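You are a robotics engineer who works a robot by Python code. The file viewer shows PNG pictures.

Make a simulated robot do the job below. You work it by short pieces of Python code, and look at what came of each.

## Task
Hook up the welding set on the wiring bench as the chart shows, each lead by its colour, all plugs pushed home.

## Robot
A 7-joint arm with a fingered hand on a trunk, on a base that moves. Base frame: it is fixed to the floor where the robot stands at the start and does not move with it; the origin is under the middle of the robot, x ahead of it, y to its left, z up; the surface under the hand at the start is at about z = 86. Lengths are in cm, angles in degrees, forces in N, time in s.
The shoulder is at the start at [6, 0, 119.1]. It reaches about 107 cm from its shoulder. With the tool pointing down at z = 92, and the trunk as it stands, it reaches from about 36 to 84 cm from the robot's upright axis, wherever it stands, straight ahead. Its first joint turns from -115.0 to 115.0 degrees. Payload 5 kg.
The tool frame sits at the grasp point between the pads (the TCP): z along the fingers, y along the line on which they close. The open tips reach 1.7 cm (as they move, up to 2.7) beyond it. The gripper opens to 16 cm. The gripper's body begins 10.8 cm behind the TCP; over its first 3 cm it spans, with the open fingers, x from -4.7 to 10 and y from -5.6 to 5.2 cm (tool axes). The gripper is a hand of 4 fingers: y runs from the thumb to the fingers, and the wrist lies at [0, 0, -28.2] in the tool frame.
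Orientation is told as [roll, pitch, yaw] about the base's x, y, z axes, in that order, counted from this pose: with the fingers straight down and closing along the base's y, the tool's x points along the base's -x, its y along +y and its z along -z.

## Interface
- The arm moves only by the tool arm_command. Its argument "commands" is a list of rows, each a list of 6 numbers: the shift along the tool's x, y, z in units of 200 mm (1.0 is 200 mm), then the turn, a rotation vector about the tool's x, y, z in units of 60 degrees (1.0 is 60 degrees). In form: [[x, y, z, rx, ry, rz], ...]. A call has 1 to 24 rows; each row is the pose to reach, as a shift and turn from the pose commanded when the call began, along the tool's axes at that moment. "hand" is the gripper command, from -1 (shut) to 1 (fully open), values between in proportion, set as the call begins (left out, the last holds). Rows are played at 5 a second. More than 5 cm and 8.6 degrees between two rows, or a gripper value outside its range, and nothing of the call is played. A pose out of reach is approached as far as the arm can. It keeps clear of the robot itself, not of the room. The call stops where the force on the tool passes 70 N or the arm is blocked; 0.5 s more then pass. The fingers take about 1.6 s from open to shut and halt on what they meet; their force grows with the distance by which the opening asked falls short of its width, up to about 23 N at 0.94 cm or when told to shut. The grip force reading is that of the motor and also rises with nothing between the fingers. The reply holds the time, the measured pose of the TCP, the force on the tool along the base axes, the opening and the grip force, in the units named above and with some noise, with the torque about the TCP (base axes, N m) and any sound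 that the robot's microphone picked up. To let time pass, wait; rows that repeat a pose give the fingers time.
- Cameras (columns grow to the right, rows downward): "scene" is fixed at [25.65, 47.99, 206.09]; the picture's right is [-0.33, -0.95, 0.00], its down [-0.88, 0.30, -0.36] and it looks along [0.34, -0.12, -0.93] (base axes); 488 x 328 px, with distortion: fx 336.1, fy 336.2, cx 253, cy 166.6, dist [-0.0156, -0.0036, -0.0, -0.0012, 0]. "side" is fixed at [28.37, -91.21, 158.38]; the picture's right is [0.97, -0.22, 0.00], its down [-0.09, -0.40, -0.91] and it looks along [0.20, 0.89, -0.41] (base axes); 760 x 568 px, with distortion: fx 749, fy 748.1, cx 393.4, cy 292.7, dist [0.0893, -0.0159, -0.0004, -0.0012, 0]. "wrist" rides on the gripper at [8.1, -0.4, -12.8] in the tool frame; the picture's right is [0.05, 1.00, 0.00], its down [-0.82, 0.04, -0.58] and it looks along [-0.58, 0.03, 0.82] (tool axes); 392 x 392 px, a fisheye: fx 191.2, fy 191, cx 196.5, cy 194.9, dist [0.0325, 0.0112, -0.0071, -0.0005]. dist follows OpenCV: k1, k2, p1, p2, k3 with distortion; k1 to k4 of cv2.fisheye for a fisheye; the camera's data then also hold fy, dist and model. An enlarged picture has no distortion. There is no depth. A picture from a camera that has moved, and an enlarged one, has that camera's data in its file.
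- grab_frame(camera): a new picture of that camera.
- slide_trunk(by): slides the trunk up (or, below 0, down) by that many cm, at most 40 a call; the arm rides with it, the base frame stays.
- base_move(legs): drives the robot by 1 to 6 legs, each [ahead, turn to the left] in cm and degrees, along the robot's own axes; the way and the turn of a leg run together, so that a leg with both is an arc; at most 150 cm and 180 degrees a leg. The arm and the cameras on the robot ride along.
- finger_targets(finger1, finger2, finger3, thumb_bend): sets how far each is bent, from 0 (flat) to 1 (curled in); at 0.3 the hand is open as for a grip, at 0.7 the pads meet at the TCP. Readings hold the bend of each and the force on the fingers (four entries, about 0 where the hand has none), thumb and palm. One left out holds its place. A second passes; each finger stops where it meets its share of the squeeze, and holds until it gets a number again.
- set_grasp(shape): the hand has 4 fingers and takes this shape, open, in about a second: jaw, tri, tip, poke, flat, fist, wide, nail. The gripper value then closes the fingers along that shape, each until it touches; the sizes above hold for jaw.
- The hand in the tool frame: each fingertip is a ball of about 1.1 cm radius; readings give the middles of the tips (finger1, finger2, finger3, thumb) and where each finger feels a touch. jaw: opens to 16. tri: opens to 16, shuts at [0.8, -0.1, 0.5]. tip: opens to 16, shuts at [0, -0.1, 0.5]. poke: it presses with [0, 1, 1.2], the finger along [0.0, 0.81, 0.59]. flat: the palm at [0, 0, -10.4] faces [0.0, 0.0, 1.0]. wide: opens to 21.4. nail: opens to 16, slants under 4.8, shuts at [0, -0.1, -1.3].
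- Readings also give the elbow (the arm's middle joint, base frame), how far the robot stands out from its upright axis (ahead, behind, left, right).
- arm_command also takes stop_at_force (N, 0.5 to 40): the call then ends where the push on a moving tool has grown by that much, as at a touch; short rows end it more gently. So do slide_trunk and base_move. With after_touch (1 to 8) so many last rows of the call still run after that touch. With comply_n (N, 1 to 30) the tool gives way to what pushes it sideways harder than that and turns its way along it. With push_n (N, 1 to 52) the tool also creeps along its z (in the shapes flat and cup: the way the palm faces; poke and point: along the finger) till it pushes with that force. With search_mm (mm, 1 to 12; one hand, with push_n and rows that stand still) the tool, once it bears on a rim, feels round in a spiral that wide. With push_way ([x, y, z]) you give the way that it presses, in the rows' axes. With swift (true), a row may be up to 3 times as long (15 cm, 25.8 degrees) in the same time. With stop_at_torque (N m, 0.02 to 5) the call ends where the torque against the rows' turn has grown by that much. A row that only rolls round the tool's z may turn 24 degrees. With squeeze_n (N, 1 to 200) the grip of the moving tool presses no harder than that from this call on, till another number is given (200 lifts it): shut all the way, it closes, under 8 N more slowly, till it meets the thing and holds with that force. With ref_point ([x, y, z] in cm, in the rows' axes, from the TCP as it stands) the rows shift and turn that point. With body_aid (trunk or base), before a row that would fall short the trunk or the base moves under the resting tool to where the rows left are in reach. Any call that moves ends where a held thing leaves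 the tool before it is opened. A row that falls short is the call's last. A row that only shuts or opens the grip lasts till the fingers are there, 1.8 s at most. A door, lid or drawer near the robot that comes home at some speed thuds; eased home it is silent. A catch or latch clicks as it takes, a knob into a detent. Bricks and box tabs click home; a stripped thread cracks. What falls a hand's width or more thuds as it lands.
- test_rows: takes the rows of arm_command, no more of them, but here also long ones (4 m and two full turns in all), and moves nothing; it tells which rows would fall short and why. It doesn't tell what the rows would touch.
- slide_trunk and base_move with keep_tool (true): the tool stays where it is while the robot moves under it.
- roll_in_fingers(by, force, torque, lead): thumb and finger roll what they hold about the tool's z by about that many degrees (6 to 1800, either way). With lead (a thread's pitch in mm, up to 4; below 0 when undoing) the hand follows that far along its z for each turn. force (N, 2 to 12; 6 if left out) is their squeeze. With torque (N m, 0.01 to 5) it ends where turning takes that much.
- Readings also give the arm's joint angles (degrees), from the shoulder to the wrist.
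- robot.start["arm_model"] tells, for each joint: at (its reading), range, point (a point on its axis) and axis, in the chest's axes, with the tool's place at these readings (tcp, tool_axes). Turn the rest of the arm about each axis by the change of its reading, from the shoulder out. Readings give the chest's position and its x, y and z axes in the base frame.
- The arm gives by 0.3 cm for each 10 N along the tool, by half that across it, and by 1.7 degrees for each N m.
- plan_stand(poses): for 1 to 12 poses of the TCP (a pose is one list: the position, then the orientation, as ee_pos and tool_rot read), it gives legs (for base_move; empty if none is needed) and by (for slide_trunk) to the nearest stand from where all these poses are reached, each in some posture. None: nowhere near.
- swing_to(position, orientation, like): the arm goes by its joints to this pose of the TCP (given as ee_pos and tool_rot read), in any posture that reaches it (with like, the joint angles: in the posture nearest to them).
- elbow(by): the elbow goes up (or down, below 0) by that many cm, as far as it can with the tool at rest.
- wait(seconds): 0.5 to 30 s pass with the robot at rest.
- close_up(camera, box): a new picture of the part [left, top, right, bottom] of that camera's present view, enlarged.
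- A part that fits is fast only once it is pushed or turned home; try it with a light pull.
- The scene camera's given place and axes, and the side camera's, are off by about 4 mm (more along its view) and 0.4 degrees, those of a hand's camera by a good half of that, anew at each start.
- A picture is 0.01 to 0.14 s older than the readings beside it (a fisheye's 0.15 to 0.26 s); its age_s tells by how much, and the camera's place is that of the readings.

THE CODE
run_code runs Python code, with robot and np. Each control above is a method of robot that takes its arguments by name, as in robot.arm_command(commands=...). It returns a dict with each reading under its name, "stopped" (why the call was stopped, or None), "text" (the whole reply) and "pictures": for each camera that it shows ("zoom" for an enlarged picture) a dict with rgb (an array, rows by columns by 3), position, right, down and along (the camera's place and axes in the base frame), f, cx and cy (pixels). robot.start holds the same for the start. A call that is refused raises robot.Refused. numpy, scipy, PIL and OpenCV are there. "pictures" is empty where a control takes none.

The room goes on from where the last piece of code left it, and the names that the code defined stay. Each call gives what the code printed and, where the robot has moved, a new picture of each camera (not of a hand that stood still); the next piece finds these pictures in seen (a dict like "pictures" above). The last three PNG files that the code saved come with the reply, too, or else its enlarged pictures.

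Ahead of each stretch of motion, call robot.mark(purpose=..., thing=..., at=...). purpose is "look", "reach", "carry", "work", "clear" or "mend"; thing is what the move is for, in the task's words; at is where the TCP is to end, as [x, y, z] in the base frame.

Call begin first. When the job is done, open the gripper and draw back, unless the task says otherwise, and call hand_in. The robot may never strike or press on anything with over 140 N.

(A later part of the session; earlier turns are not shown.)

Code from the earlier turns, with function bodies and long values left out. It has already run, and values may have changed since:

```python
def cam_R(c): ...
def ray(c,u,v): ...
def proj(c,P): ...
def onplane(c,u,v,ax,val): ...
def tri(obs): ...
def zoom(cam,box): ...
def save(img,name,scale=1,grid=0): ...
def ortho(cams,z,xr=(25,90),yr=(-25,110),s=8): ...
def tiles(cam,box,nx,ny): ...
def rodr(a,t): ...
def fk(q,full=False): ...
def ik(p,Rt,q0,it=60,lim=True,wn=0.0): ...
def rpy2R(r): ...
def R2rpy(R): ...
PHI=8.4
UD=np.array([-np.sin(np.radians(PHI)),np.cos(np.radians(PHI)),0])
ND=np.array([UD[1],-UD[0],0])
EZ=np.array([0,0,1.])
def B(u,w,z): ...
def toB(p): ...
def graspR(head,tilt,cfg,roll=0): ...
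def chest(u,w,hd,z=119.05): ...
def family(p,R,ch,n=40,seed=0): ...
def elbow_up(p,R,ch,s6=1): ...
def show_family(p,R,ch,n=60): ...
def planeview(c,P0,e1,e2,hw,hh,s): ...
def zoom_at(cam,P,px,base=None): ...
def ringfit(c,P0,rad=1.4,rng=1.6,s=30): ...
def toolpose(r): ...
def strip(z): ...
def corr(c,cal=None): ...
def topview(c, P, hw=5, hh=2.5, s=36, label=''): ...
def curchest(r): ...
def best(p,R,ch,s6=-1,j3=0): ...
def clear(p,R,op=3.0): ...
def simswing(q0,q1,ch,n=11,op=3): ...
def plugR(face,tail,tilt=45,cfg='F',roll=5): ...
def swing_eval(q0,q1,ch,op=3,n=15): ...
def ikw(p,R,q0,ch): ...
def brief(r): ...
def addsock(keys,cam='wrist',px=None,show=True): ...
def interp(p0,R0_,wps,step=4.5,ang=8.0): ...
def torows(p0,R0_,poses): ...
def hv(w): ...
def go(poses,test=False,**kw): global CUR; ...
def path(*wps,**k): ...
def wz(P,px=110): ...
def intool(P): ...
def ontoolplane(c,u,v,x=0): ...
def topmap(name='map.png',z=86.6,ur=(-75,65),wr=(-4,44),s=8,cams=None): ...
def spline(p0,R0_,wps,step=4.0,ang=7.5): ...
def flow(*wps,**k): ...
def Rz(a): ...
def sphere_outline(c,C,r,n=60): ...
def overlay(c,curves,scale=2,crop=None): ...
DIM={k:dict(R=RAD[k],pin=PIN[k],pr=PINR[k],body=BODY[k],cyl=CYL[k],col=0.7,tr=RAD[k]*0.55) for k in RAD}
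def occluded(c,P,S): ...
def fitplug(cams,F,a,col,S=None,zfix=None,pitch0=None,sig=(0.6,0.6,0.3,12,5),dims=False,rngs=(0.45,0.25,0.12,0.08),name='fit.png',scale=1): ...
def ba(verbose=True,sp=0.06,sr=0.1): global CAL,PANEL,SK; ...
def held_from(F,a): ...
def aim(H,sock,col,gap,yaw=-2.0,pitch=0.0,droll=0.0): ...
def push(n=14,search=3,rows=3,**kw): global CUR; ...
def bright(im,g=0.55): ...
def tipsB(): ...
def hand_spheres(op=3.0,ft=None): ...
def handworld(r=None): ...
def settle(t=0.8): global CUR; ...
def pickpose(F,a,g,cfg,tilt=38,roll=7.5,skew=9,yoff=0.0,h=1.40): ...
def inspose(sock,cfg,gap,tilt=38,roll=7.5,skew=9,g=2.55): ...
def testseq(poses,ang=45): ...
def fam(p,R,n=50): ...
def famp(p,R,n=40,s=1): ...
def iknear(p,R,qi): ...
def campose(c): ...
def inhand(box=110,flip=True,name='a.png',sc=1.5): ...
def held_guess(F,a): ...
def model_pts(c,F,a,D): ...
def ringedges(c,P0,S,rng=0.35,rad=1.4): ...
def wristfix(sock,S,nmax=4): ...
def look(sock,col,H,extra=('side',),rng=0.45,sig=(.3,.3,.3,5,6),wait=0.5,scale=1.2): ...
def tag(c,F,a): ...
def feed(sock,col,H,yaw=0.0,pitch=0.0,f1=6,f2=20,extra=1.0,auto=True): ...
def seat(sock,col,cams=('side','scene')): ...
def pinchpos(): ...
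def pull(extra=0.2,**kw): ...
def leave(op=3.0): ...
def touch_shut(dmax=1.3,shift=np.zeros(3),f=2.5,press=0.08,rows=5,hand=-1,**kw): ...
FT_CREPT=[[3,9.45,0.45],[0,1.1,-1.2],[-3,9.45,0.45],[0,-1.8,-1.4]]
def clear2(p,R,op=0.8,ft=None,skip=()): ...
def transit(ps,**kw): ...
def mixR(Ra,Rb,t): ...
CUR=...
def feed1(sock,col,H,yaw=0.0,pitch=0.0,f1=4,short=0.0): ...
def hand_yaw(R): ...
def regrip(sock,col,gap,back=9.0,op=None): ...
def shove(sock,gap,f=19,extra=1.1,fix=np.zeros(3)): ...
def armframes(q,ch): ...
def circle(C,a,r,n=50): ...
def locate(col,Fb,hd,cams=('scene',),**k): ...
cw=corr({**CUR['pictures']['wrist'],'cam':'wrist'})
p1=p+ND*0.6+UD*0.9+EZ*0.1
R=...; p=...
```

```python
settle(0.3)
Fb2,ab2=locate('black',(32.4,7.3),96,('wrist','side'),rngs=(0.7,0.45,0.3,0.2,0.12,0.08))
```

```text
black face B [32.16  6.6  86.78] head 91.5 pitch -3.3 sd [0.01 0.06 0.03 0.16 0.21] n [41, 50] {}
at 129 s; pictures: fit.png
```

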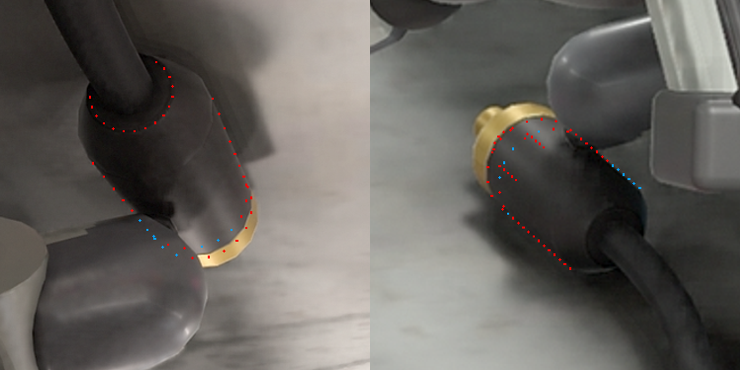

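```python
robot.mark(purpose='mend', thing='black lead, left plug: slide it out from the panel', at=B(29.3,14,89.2).tolist())
p,R=toolpose(CUR)
go(path((p+EZ*1.6-UD*0.8,R,0.35)),hand=hv(10.8)); settle(0.6)
Fb2,ab2=locate('black',(32.4,6.0),91,('wrist','side'),name=None); th=tipsB()[3]; wpl=toB(Fb2-ab2*3.2)[1]; print(th,wpl)
p,R=toolpose(CUR); ft=CUR['fingertips']; thp=toB(p+R@np.array([0,-6.79,0.57]))
d=-ND*((wpl-2.75)-thp[1])+UD*(29.4-thp[0]); p1=p+d+EZ*(87.8-thp[2]); print(d,toB(p1))
go(path((p+d-EZ*0.5,R,0.6),(p1,R,0.6)),stop_at_force=3)
if not CUR['stopped']:
    p,R=toolpose(CUR); go(path((p-ND*4.9,R,0.7),(p-ND*4.4+EZ*0.2,R,0.5))); settle(0.4); print(tipsB())
    Fb2,ab2=locate('black',(32.2,11.0),102,('wrist','side'),rngs=(0.7,0.45,0.3,0.2,0.12,0.08))
```

```text
t 130.6 stop None | B [29.24 10.   90.91] rot [9.7, -37.6, 90.4] F [0.0, -0.1, -0.8] M [-0.01, -0.01, 0.01] w 10.66 g 0.1 q [  -5   56    0   77 -114  -67    0]
    ["joints allow a turn about the tool's z of: [170.0, -190.0]"]
black face B [33.    6.07 86.84] head 98.2 pitch 4.2 sd [0.02 0.11 0.05 0.27 0.49] n [15, 39] {}
[29.38  3.32 89.7 ] 5.6141776012201845
[ 0.42 -0.    0.  ] [29.27  9.54 89.15]
t 132.0 stop None | B [29.36  9.53 89.12] rot [9.7, -37.6, 90.4] F [0.5, 0.2, 0.2] M [-0.02, -0.02, 0.0] w 10.66 g 0.1 q [  -5   58    0   76 -113  -67   -1]
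    ["joints allow a turn about the tool's z of: [170.0, -190.0]"]
t 134.3 stop None | B [29.36 14.06 89.19] rot [9.7, -37.6, 90.4] F [-0.6, -0.6, -0.4] M [-0.01, -0.02, 0.02] w 10.67 g 0.0 q [  -6   53    0   87 -112  -62   -7]
    ["joints allow a turn about the tool's z of: [180.0, -190.0]"]
[[26.59 26.55 90.15]
 [30.03 20.51 89.62]
 [31.53 25.5  93.45]
 [29.53  7.47 88.02]]
black face B [32.05 10.55 87.16] head 104.8 pitch 3.1 sd [0.01 0.06 0.03 0.2  0.27] n [47, 50] {}
at 134 s; pictures: scene, wrist, side, fit.png
```

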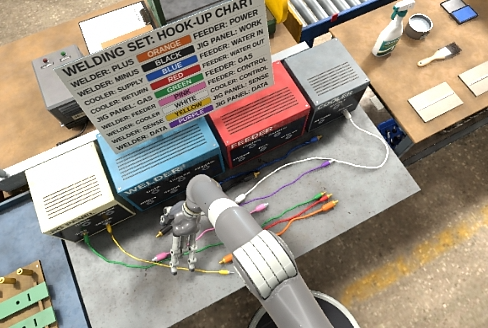

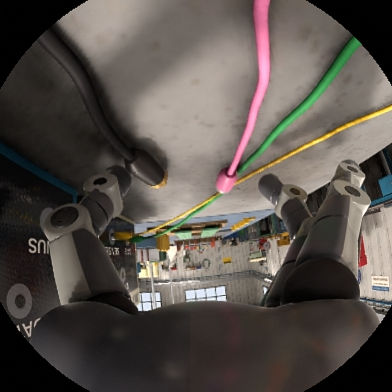

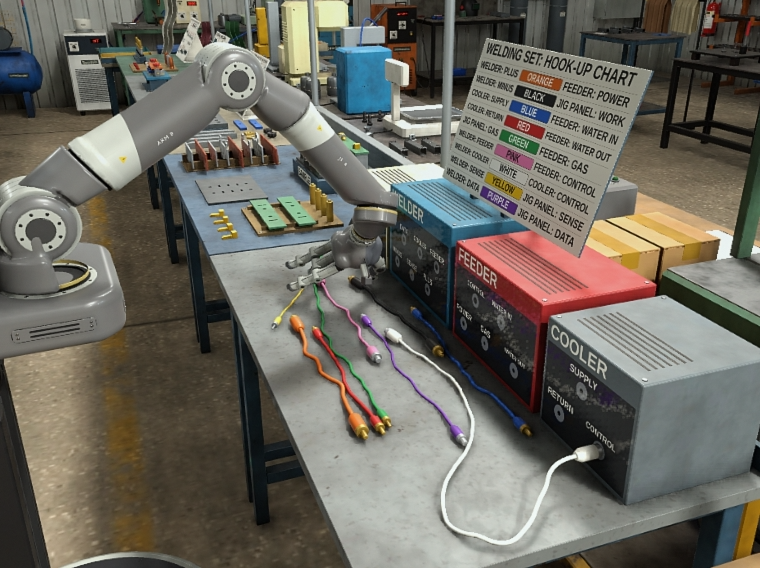

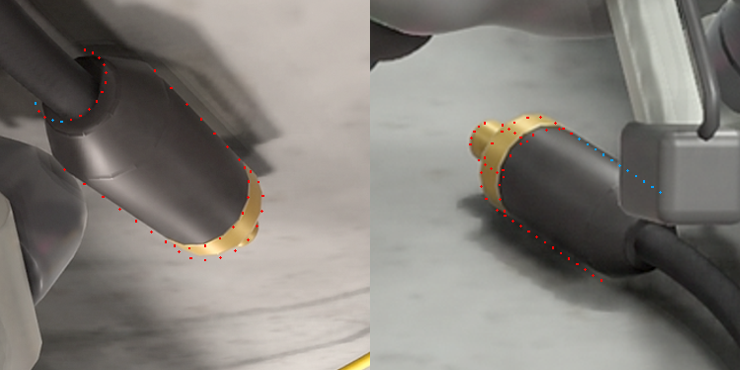

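```python
THP=[(10.66,-6.79,0.57)]
def thumb_to(op,pred,target,Rn=None,n=4,**kw):
    """set the opening and move so that the thumb (predicted at pred) ends at target (bench coords)"""
    p,R=toolpose(CUR); Rn=R if Rn is None else Rn; pn=B(*target)-Rn@np.array([0,*pred])
    ps=[(p+(pn-p)*t,mixR(R,Rn,t)) for t in np.linspace(0,1,n+1)[1:]]
    go(ps,hand=hv(op),**kw); ft=CUR['fingertips']; THP.append((CUR['width'],ft[3][1],ft[3][2])); print(ft[1],ft[3],tipsB()[[1,3,0]].round(2).tolist())
R=toolpose(CUR)[1]; R1=graspR(PHI+95,38,'R',7.5)
thumb_to(7.6,(-5.1,0.5),(29.7,8.0,87.75),R1)
```

```text
t 135.5 stop None | B [28.81 12.83 89.  ] rot [9.5, -38.1, 97.2] F [-0.3, 0.3, 0.1] M [0.0, 0.02, 0.03] w 7.38 g 0.1 q [  -5   57    0   80 -114  -69   -6]
    ["joints allow a turn about the tool's z of: [180.0, -190.0]"]
[0.0, 3.98, 0.53] [0.02, -5.09, 0.4] [[28.81, 16.85, 89.11], [29.45, 7.87, 88.02], [24.89, 24.4, 89.41]]
at 136 s; pictures: scene, wrist, side
```

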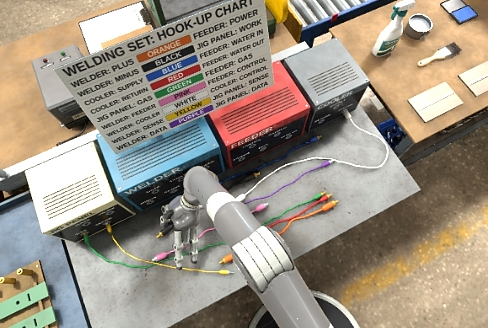

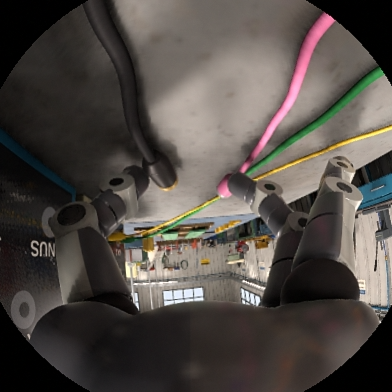

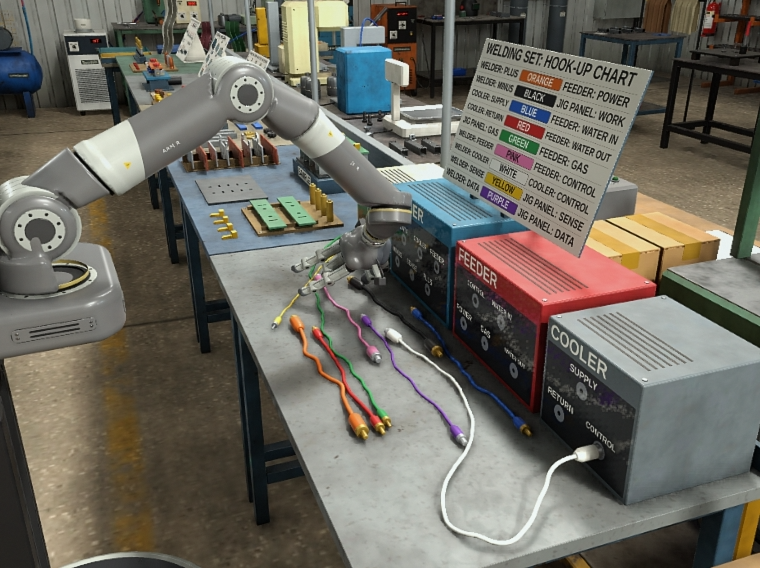

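```python
thumb_to(5.4,(-3.9,-0.75),(29.5,8.0,87.7),n=2)
thumb_to(3.3,(-2.95,-1.42),(29.3,8.1,87.65),n=2)
settle(0.3); Fb2,ab2=locate('black',(32.2,11.2),103,('wrist','side'),rngs=(0.7,0.45,0.3,0.2,0.12,0.08)); print(toB(pinchpos()),(Fb2-pinchpos())@ab2)
```

```text
t 136.8 stop None | B [29.53 12.   87.46] rot [9.4, -38.1, 97.2] F [0.4, 0.4, -0.3] M [0.0, -0.01, 0.02] w 3.41 g 0.0 q [  -5   60    0   76 -114  -69   -5]
    ["joints allow a turn about the tool's z of: [180.0, -190.0]"]
[0.0, 1.32, -1.16] [-0.02, -2.75, -0.62] [[28.72, 13.13, 88.53], [29.39, 9.19, 87.6], [25.73, 23.47, 87.7]]
t 137.6 stop None | B [29.92 11.27 86.96] rot [9.5, -37.9, 97.3] F [-0.3, -0.8, -0.2] M [0.02, 0.02, 0.02] w 3.56 g 0.1 q [  -6   61    0   74 -114  -70   -4]
    ["joints allow a turn about the tool's z of: [170.0, -190.0]"]
[-0.09, 2.8, -1.19] [0.05, -2.91, -1.35] [[29.03, 13.86, 88.31], [29.3, 8.19, 87.6], [25.53, 23.49, 87.9]]
black face B [31.32 11.37 87.02] head 102.7 pitch 1.0 sd [0.02 0.05 0.01 0.22 0.24] n [50, 29] {}
[29.24 11.   87.92] 2.085053540366863
at 138 s; pictures: scene, wrist, side, fit.png
```

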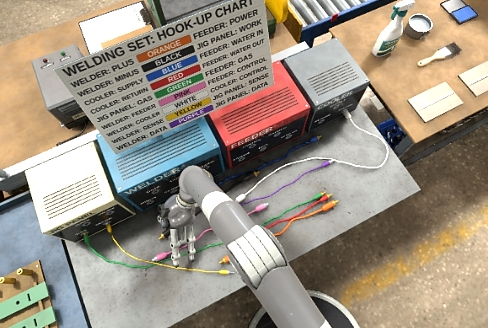

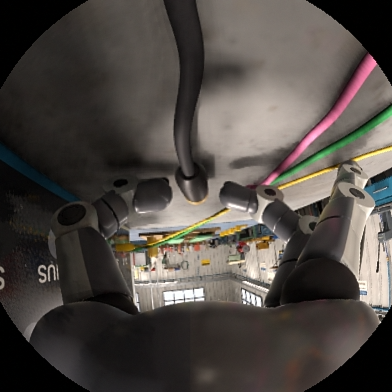

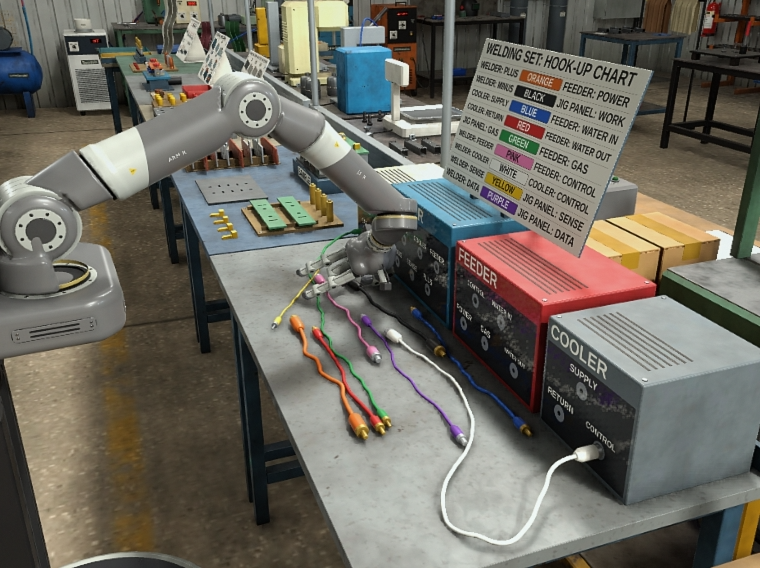

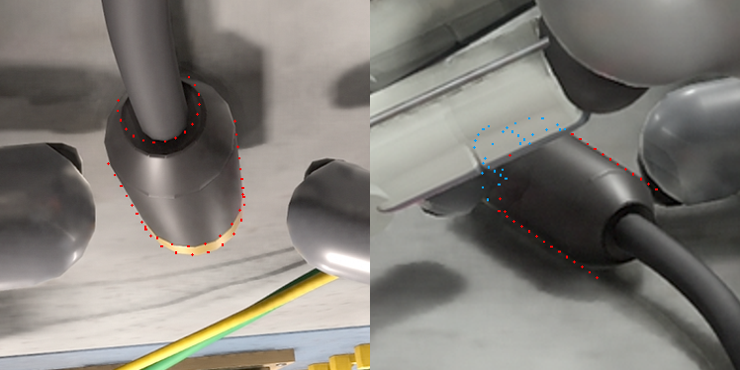

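```python
robot.mark(purpose='reach', thing='black lead, left plug', at=(toolpose(CUR)[0]-ab2*0.8-EZ*0.2).tolist())
DIM['black']['tr']=DIM['orange']['tr']=0.68
def touch_shut(dmax=1.3,shift=np.zeros(3),f=2.5,press=0.08,rows=5,hand=-1,first=0.3,**kw):
    p,R=toolpose(CUR)
    go(path((p+shift-EZ*first,R,0.4),(p+shift-EZ*dmax,R,0.3)),stop_at_force=f); print(tipsB()[:,2],CUR['finger forces'])
    p,R=toolpose(CUR); go([(p-EZ*press,R)]*rows,hand=hand,**kw); print(CUR['fingertips'],CUR['finger forces'],CUR['bend']); print(tipsB()[[1,3]])
touch_shut(0.8,-ab2*0.8+toolpose(CUR)[1][:,1]*[1,1,0]*0.1,first=0.0)
zw=inhand(100); zs=zoom_at('side',pinchpos(),126); save(bright(zs['rgb'][130:430,180:600],0.7),'b.png',1.4)
```

```text
t 139.3 stop stopped in row 5: the force on the tool changed by as much as was asked; the commanded pose now lies on the row's line, as far along as the tool got | B [29.21 11.01 86.75] rot [9.3, -38.0, 97.2] F [0.1, -0.9, 1.8] M [0.0, -0.06, -0.01] w 3.4 g 0.0 q [  -5   62    0   74 -114  -70   -5]
    ['touch: [-, -, -, [0.8, -2.94, -0.23]]', "joints allow a turn about the tool's z of: [180.0, -190.0]", "stopped in row 5: the force on the tool changed by as much as was asked; the commanded pose now lies on the row's line, as far along as the tool got"]
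[87.65 88.09 91.35 87.4 ] [0.0, 0.0, 0.1, 0.0, 1.9, 0.0]
t 141.7 stop None | B [29.14 11.23 86.69] rot [10.4, -37.3, 96.9] F [-1.3, -1.6, 4.3] M [-0.24, 0.46, 0.07] w 1.35 g 23.2 q [  -5   62    0   73 -115  -71   -3]
    ['mean force: [-0.96, -0.78, 2.85]', 'touch: [[3.58, 11.17, 0.1], [-0.07, 0.94, -0.59], -, [0.11, -1.25, -1.01]]', "joints allow a turn about the tool's z of: [180.0, -190.0]"]
[[2.98, 11.4, -0.5], [0.01, 1.75, -1.14], [-3.01, 9.63, 0.36], [0.01, -2.13, -1.47]] [2.8, 19.7, 0.0, 0.0, 19.0, 0.1] [0.1, 0.72, 0.25, 0.56]
[[28.31 12.77 87.83]
 [28.43  8.88 87.53]]
at 142 s; pictures: scene, wrist, side, a.png, b.png
```

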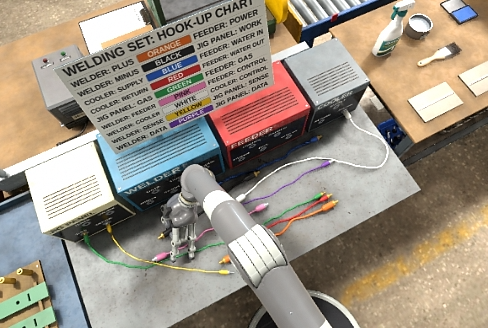

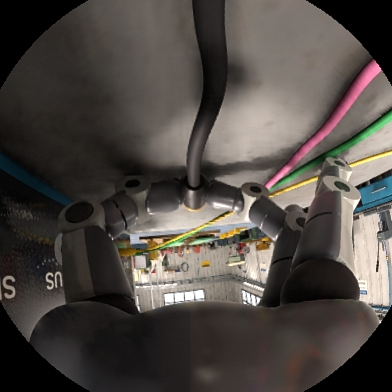

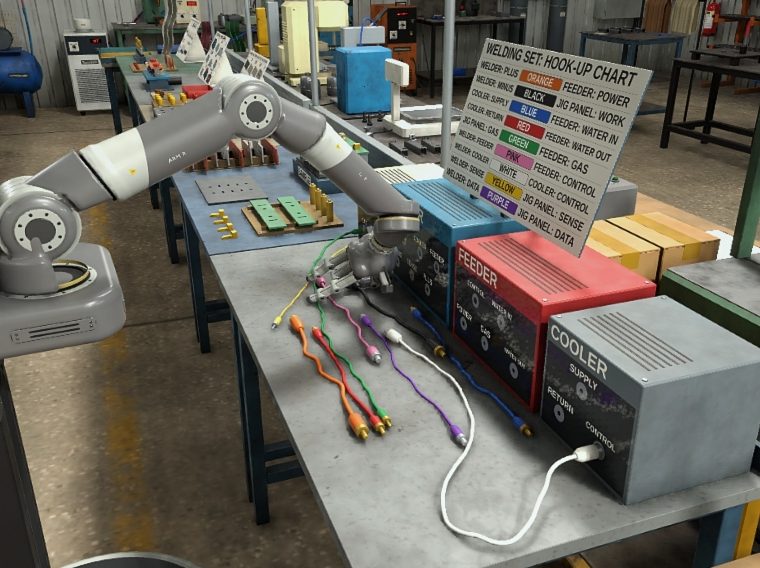

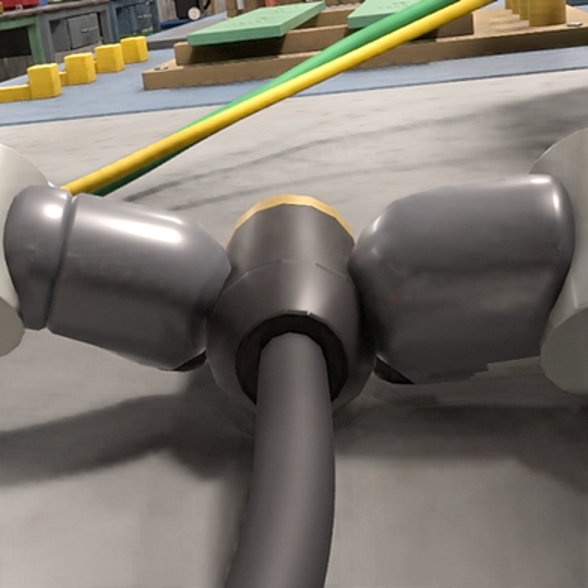

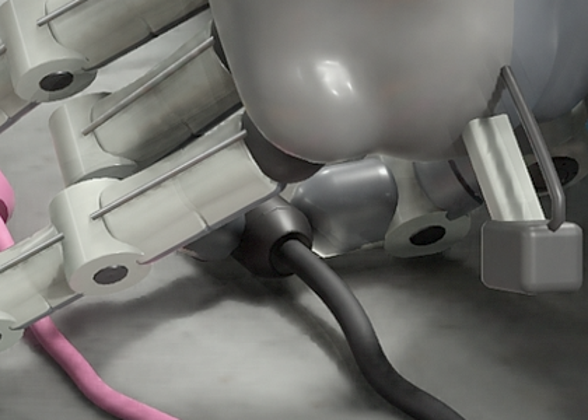

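```python
p,R=toolpose(CUR); H=held_guess(B(31.7,11.4,87.1),Rz(100)@ND); print(H)
pt,Rt=aim(H,'J_WORK','black',2.2,yaw=0,droll=0)
robot.mark(purpose='carry', thing='black lead, left plug to JIG PANEL WORK', at=pt.tolist())
ps=flow((p+EZ*2+UD*0.8,R),(B(36,12,93.5),R),(B(44,15,95.5),Rz(5)@R),(B(46,24,96),Rz(5)@R),step=3)
print(len(ps),[clear2(*x,1.5,FT_CREPT) for x in ps[3::3]])
transit(ps); print(CUR['finger forces'])
zs=zoom_at('side',B(15,11,87),200); save(bright(zs['rgb'],0.7),'b.png'); topmap(ur=(-20,62),s=11)
```

```text
(array([-2.43,  0.18,  1.17]), array([-0.78,  0.09,  0.62]))
10 [{'table': 5.95, 'panel': 3.21, 'plug': (9, ''), 'cord': (9, '')}, {'table': 7.66, 'panel': 6.51, 'plug': (8.2, 'J_SENSE'), 'cord': (5.6, 'J_SENSE')}, {'table': 8.06, 'panel': 14.82, 'plug': (9, ''), 'cord': (9, '')}]
t 144.2 stop None | B [46.06 23.95 96.02] rot [9.1, -37.8, 102.3] F [0.5, 0.5, -0.5] M [0.01, 0.05, 0.01] w 1.27 g 23.6 q [ -21   45    3   91 -115  -59    0]
    ['touch: [-, [-0.09, 0.92, -0.57], -, [-0.02, -1.17, -0.98]]', "joints allow a turn about the tool's z of: [170.0, -190.0]"]
[0.0, 19.6, 0.0, 0.0, 18.7, 0.0]
at 145 s; pictures: scene, wrist, side, b.png, map.png
```

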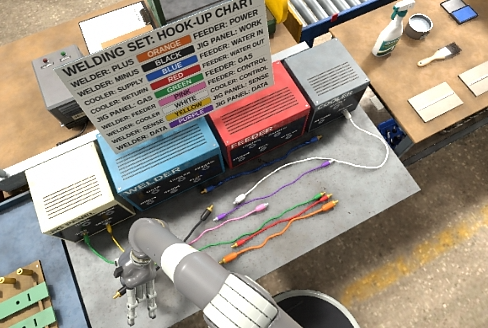

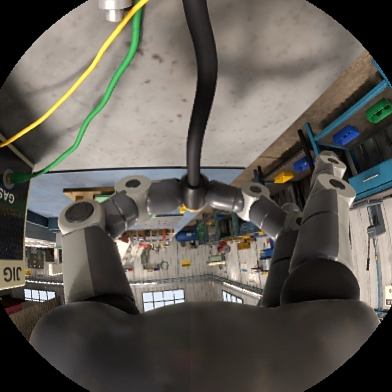

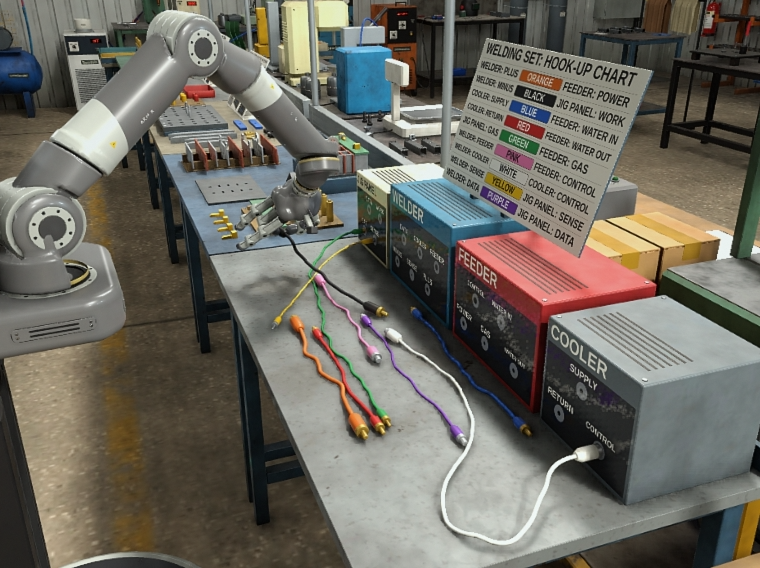

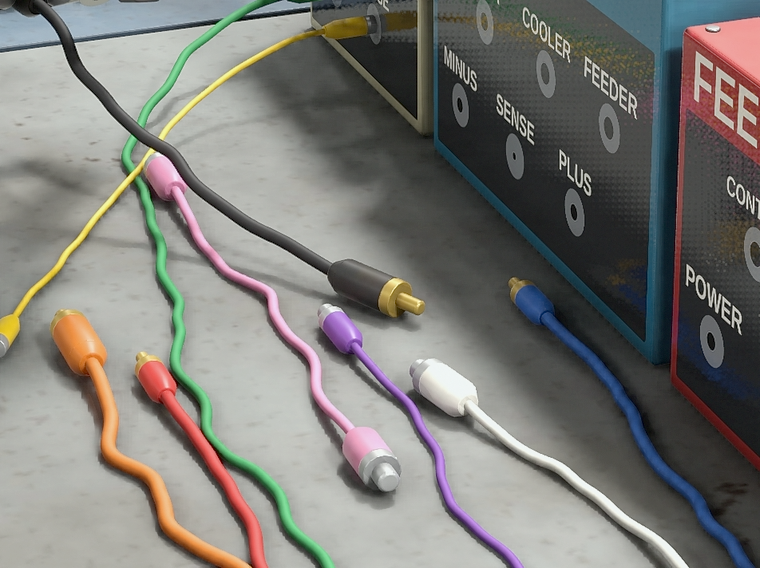

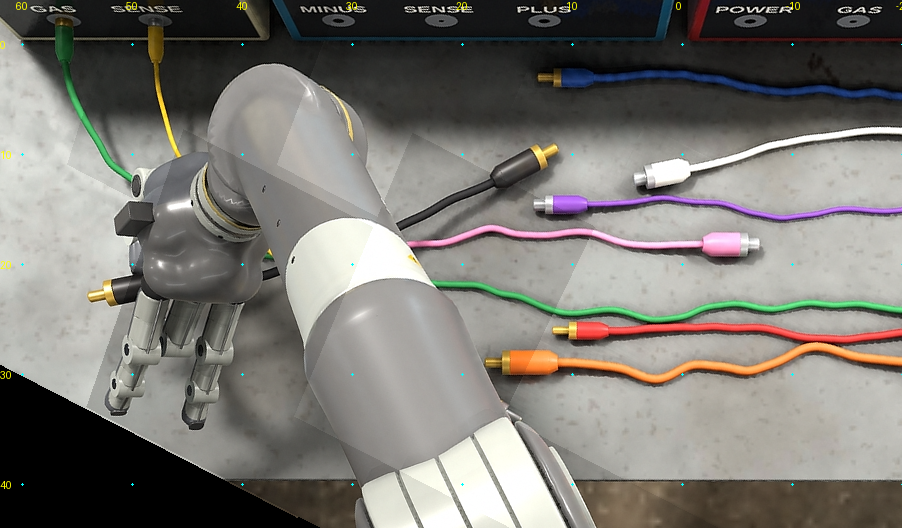

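```python
for dr in (0,35,45,55,65):
    pt,Rt=aim(H,'J_WORK','black',-1.7,yaw=0,droll=dr); print(dr,clear2(pt,Rt,1.5,FT_CREPT),clear2(pt,Rt,1.5)['panel'],round(hand_yaw(Rt),1))
```

```text
0 {'table': 9.4, 'panel': -2.16, 'plug': (4.1, 'J_GAS'), 'cord': (4.4, 'J_GAS')} -1.36 -5.3
35 {'table': 8.31, 'panel': -2.15, 'plug': (6.3, 'J_SENSE'), 'cord': (6.5, 'J_SENSE')} -0.24 -5.3
45 {'table': 7.69, 'panel': -2.15, 'plug': (6.1, 'J_SENSE'), 'cord': (6.4, 'J_SENSE')} 0.76 -5.2
55 {'table': 6.47, 'panel': -2.15, 'plug': (5.7, 'J_SENSE'), 'cord': (5.9, 'J_SENSE')} 1.21 -5.2
65 {'table': 5.37, 'panel': -1.41, 'plug': (4.9, 'J_SENSE'), 'cord': (5.2, 'J_SENSE')} 1.27 -5.2
at 145 s; pictures: none, as the robot has not moved
```

```python
p,R=toolpose(CUR); pt,Rt=aim(H,'J_WORK','black',2.2,yaw=0,droll=48)
ps=flow((B(45.5,27,97),mixR(R,Rt,0.3)),(B(43.5,17,98.5),mixR(R,Rt,0.8)),(pt-ND*3,Rt),(pt,Rt),step=3,ang=7.5)
print(len(ps),[clear2(*x,1.5,FT_CREPT)['panel'] for x in ps[-4:]])
if transit(ps):
    CUR=robot.finger_targets(finger1=0,finger3=0); print(CUR['fingertips'],CUR['finger forces'],CUR['bend'])
    F,a,cams=look('J_WORK','black',H,('side','scene'),rng=0.6,scale=1,wait=0.1)
```

```text
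16 [12.46, 8.61, 4.74, 1.75]
t 148.2 stop None | B [43.15  5.82 97.73] rot [59.1, -16.9, -26.5] F [-0.5, -0.9, -0.7] M [-0.02, -0.04, 0.04] w 1.26 g 23.1 q [ -8  48  18 103 -19 -31 -10]
    ['touch: [-, [-0.16, 0.91, -0.56], -, [0.0, -1.18, -0.98]]', "joints allow a turn about the tool's z of: [290.0, -280.0]"]
[[2.99, 11.22, -0.38], [0.01, 1.75, -1.14], [-2.96, 12.29, -1.26], [0.01, -2.13, -1.47]] [0.0, 19.5, 0.0, 0.0, 20.1, 0.0] [0.11, 0.72, 0.04, 0.56]
rings [('J_WORK', 27), ('J_DATA', 38)] fix [ 0.13 -0.05  0.01  0.04  0.1   0.01] rms 0.008
black face B [42.82  3.25 97.81] head -1.8 pitch -1.8 sd [0.01 0.01 0.01 0.15 0.15] n [41, 49, 21] {}
tip - socket (u,w,z) [ 0.19  2.22 -0.24]
at 149 s; pictures: scene, wrist, side, fit.png
```

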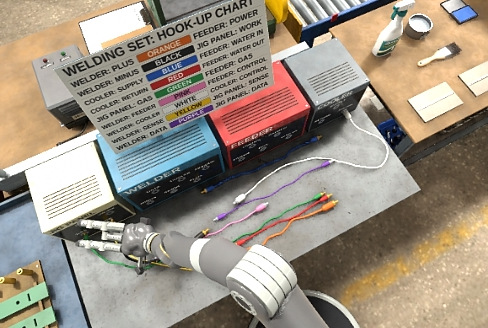

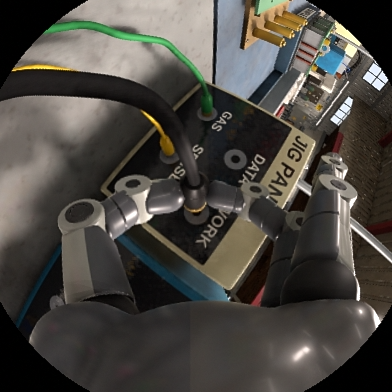

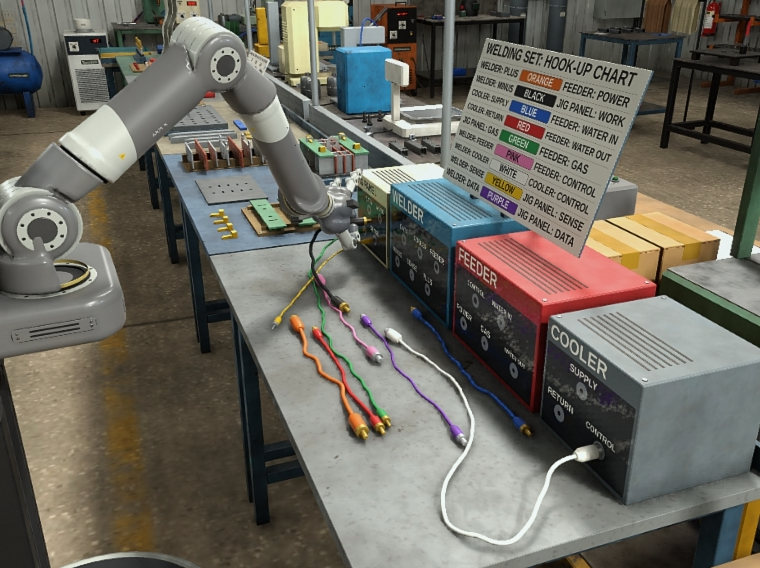

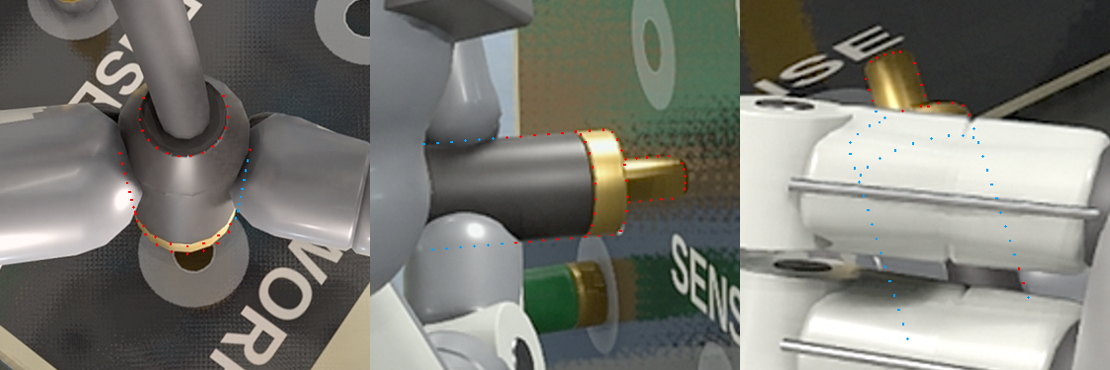

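```python
import inspect
H=held_from(F,a); print(H)
print(CUR['fingertips'],CUR['bend'],CUR['finger forces'])
for gap in (0.5,0,-1.0,-DIM['black']['pin']):
    p,R=aim(H,'J_WORK','black',gap,yaw=0)
    print(gap,toB(p),clear2(p,R,2.0,CUR['fingertips']))
print(DIM)
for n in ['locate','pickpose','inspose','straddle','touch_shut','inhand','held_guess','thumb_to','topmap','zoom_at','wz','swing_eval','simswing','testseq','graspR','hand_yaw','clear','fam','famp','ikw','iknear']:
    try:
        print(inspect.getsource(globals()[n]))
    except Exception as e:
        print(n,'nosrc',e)
```

```text
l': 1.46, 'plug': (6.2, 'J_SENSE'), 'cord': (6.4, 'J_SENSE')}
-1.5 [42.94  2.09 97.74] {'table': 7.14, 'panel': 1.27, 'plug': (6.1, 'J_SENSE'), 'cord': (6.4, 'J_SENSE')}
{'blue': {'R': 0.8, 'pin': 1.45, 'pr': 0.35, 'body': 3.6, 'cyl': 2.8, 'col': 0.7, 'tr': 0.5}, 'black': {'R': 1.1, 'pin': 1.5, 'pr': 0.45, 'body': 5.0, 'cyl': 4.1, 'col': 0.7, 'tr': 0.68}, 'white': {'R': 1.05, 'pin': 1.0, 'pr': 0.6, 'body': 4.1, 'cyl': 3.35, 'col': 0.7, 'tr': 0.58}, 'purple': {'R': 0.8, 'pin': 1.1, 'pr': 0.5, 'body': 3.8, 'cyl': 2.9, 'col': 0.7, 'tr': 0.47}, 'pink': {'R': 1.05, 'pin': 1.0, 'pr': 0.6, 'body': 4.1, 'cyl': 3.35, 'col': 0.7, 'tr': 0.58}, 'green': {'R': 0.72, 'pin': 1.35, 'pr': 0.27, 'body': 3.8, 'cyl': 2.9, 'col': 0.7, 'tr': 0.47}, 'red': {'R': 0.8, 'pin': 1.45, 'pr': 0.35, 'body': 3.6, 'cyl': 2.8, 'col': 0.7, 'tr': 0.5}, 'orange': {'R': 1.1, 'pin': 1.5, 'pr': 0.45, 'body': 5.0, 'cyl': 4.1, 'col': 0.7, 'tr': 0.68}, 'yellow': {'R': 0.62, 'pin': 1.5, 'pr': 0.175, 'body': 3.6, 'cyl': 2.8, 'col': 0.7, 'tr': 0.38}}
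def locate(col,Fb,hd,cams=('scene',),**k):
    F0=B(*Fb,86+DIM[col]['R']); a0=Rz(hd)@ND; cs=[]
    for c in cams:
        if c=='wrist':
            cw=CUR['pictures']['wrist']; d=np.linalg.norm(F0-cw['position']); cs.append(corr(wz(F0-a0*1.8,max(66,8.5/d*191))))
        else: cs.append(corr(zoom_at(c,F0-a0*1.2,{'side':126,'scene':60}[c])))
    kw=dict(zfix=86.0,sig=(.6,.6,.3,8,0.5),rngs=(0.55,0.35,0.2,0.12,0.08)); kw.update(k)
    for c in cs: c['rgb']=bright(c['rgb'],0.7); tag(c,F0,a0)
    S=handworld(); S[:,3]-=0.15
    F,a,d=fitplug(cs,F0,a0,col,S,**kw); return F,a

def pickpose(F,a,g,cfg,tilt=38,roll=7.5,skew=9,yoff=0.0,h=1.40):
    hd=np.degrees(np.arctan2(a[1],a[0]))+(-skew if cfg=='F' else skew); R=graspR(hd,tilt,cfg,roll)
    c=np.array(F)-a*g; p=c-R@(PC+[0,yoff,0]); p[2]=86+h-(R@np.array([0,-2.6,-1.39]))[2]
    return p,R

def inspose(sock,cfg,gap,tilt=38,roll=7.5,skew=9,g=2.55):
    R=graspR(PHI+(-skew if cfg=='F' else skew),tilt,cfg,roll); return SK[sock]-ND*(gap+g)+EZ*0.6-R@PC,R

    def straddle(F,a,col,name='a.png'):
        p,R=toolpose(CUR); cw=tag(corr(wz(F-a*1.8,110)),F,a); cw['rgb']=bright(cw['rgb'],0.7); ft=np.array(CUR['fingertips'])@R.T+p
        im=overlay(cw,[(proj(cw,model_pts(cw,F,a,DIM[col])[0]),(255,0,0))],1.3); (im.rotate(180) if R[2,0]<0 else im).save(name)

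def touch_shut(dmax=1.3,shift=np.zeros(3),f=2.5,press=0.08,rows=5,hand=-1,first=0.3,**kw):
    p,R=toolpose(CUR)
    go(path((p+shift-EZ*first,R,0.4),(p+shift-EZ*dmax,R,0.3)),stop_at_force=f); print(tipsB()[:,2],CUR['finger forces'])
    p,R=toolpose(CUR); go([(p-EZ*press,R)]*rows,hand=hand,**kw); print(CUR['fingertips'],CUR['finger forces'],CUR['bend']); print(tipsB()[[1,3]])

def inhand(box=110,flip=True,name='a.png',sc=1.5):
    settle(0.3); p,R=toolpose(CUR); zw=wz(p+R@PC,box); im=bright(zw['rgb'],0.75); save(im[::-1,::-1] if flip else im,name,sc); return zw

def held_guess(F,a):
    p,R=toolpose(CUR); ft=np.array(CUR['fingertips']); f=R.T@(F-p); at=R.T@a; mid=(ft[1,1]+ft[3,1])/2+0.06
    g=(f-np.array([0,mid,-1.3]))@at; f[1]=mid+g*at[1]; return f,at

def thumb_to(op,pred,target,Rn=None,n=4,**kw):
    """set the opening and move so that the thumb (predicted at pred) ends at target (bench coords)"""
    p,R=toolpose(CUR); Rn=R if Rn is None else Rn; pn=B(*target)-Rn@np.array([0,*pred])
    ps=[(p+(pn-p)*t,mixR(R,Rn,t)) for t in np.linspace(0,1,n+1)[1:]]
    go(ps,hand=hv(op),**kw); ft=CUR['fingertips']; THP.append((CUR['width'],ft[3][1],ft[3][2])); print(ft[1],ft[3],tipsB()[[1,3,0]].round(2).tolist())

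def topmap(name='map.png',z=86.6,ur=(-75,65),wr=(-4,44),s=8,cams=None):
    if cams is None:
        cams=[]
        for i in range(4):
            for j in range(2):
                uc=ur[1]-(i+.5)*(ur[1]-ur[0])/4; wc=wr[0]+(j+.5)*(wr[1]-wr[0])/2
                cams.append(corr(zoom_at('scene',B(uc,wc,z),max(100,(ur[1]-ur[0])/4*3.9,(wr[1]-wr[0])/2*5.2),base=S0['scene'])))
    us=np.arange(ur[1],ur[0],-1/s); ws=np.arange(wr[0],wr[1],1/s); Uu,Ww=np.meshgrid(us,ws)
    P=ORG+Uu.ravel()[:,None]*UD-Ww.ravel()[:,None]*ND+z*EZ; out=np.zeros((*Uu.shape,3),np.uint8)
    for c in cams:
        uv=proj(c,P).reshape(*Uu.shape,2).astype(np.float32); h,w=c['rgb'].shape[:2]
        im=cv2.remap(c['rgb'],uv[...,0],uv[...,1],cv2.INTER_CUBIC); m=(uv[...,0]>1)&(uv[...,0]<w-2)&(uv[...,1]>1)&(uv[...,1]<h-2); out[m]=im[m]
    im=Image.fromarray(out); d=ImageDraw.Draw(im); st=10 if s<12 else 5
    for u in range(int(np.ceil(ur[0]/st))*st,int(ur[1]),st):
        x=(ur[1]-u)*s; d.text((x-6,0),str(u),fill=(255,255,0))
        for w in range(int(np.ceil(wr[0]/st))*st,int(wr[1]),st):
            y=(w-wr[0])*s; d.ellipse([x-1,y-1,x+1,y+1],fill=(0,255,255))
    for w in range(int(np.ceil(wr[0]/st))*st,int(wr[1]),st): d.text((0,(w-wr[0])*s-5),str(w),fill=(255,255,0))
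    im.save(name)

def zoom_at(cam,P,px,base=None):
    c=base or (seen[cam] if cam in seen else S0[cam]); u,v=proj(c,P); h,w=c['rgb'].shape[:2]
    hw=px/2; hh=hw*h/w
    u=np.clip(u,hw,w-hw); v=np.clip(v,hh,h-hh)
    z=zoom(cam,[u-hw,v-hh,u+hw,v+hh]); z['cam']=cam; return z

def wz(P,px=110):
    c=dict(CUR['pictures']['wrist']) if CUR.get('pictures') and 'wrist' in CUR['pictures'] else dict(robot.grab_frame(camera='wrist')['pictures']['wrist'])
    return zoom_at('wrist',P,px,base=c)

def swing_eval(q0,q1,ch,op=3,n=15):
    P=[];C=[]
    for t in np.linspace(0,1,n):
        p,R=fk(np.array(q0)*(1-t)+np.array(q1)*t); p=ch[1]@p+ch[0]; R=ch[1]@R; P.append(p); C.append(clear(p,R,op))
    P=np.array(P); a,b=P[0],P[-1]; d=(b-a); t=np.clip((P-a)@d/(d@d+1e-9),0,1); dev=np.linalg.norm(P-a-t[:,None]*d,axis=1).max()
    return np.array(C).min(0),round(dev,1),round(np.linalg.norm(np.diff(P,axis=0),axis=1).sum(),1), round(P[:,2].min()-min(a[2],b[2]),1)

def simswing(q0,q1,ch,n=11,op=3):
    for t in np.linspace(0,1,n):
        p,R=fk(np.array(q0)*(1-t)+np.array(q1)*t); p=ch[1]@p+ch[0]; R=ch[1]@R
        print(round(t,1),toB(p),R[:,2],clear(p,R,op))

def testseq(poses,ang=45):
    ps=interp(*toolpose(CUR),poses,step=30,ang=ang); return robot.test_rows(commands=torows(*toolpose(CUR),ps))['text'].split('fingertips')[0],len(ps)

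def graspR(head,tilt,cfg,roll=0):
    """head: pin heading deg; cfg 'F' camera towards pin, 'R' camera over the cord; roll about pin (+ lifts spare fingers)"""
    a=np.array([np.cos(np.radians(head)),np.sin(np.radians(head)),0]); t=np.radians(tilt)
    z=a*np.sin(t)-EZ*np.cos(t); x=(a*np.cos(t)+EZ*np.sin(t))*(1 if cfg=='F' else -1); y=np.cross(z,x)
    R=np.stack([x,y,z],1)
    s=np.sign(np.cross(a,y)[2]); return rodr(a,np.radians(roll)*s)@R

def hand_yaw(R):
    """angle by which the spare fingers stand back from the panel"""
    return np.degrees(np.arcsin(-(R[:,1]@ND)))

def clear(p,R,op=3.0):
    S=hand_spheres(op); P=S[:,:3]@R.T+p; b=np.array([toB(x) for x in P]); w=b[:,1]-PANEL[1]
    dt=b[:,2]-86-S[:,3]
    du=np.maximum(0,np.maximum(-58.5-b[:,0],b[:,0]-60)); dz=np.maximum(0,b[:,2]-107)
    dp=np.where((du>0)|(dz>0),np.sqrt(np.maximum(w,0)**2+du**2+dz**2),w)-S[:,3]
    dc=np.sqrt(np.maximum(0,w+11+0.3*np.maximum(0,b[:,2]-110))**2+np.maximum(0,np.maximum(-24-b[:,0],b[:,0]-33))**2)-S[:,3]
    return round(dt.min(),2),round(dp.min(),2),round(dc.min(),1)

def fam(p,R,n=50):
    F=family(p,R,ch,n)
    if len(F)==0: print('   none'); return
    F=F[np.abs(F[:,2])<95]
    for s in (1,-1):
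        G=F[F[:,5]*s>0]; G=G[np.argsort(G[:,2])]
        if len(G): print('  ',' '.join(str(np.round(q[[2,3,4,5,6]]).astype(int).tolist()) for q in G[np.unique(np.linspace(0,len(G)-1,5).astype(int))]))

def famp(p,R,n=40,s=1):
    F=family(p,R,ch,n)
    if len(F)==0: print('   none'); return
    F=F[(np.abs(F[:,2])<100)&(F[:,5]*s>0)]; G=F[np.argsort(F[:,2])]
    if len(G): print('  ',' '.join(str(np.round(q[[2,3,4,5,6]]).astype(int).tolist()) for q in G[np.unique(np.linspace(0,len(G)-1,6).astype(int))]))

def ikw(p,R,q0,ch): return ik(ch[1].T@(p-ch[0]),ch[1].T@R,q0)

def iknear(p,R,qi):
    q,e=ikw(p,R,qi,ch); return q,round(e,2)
at 149 s; pictures: none, as the robot has not moved
```

```python
p,R=aim(H,'J_WORK','black',0.5,yaw=0)
robot.mark(purpose='carry',thing='black plug to J_WORK',at=p.tolist())
go(path((p,R,0.6),ang=2))
F,a,cams=look('J_WORK','black',H,('side','scene'))
```

```text
t 150.3 stop None | B [42.99  4.27 97.7 ] rot [60.3, -18.4, -25.4] F [-0.2, -0.1, -1.5] M [0.0, -0.07, -0.01] w 12.18 g 19.2 q [ -6  50  20 100 -23 -31 -10]
    ['touch: [-, [-0.06, 0.93, -0.64], -, [0.01, -1.15, -0.84]]', "joints allow a turn about the tool's z of: [290.0, -280.0]"]
rings [('J_WORK', 32), ('J_DATA', 56)] fix [ 0.04 -0.    0.13 -0.05  0.03 -0.03] rms 0.009
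black face B [42.65  1.43 97.9 ] head -3.5 pitch 1.1 sd [0.01 0.01 0.01 0.19 0.2 ] n [39, 50, 24] {}
tip - socket (u,w,z) [-0.03  0.41 -0.08]
at 150 s; pictures: scene, wrist, side, fit.png
```

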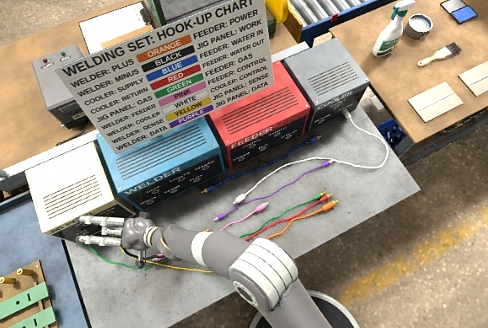

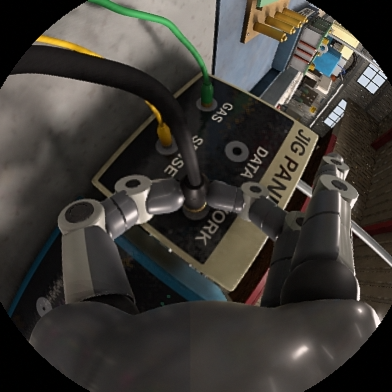

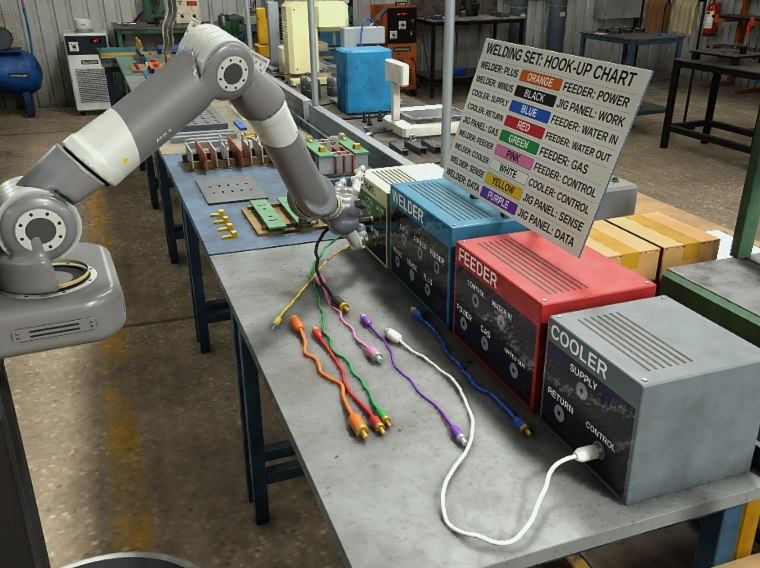

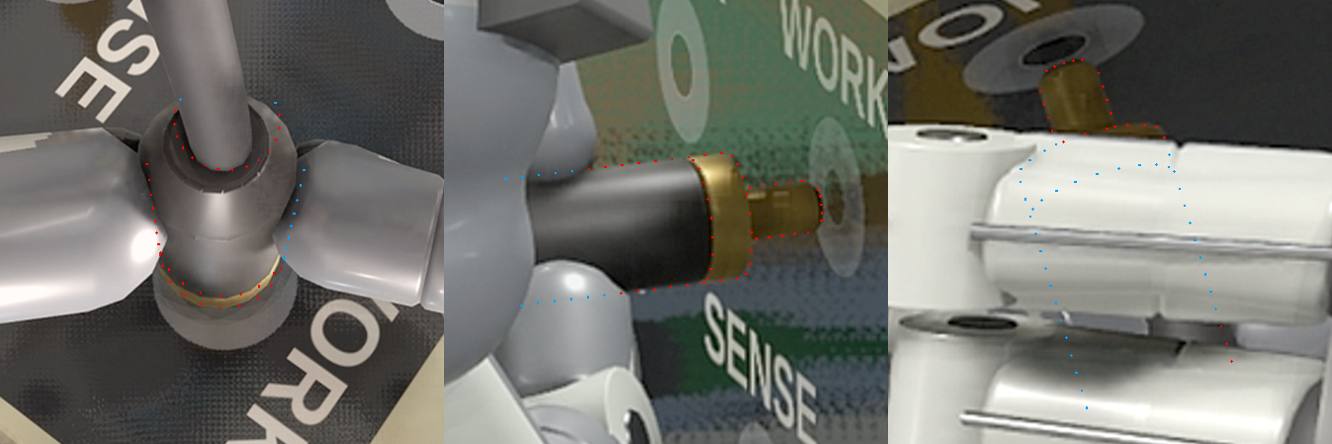

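```python
H=held_from(F,a); print(H)
robot.mark(purpose='work',thing='black plug into J_WORK',at=aim(H,'J_WORK','black',-1.5,yaw=-0.5)[0].tolist())
print(feed('J_WORK','black',H,yaw=-0.5))
seat('J_WORK','black')
```

```text
(array([-2.45,  0.07,  1.33]), array([-0.83,  0.03,  0.56]))
t 152.9 stop stopped in row 11: the force on the tool changed by as much as was asked; the commanded pose now lies on the row's line, as far along as the tool got | B [42.75  3.   97.88] rot [59.8, -17.6, -22.5] F [2.4, 0.8, 0.8] M [0.03, -0.08, 0.1] w 12.19 g 19.2 q [ -1  52  24  96 -35 -27  -6]
    ['touch: [-, [-0.21, 0.97, -0.54], -, [0.05, -1.14, -1.04]]', "joints allow a turn about the tool's z of: [330.0, -280.0]", "stopped in row 11: the force on the tool changed by as much as was asked; the commanded pose now lies on the row's line, as far along as the tool got"]
left to home 0.7 [0.0, 20.3, 0.0, 0.0, 18.6, 0.0]
t 155.3 stop None | B [42.74  2.06 97.73] rot [59.6, -17.5, -22.2] F [-13.9, -1.7, 0.4] M [-0.02, -0.08, -0.04] w 12.22 g 23.2 q [  0  53  25  94 -39 -25  -4]
    ['touch: [-, [-0.15, 0.92, -0.57], -, [-0.08, -1.2, -0.88]]', "joints allow a turn about the tool's z of: [330.0, -280.0]", 'heard: snap']
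left to home -0.24 snap True [0.1, 22.5, 0.0, 0.0, 23.2, 0.1] [[3.02, 11.25, -0.46], [0.01, 1.75, -1.14], [-3.06, 12.67, -1.73], [0.01, -2.13, -1.47]]
(True, np.float64(-0.23626914520686257))
at 155 s; pictures: scene, wrist, side, seat.png
```

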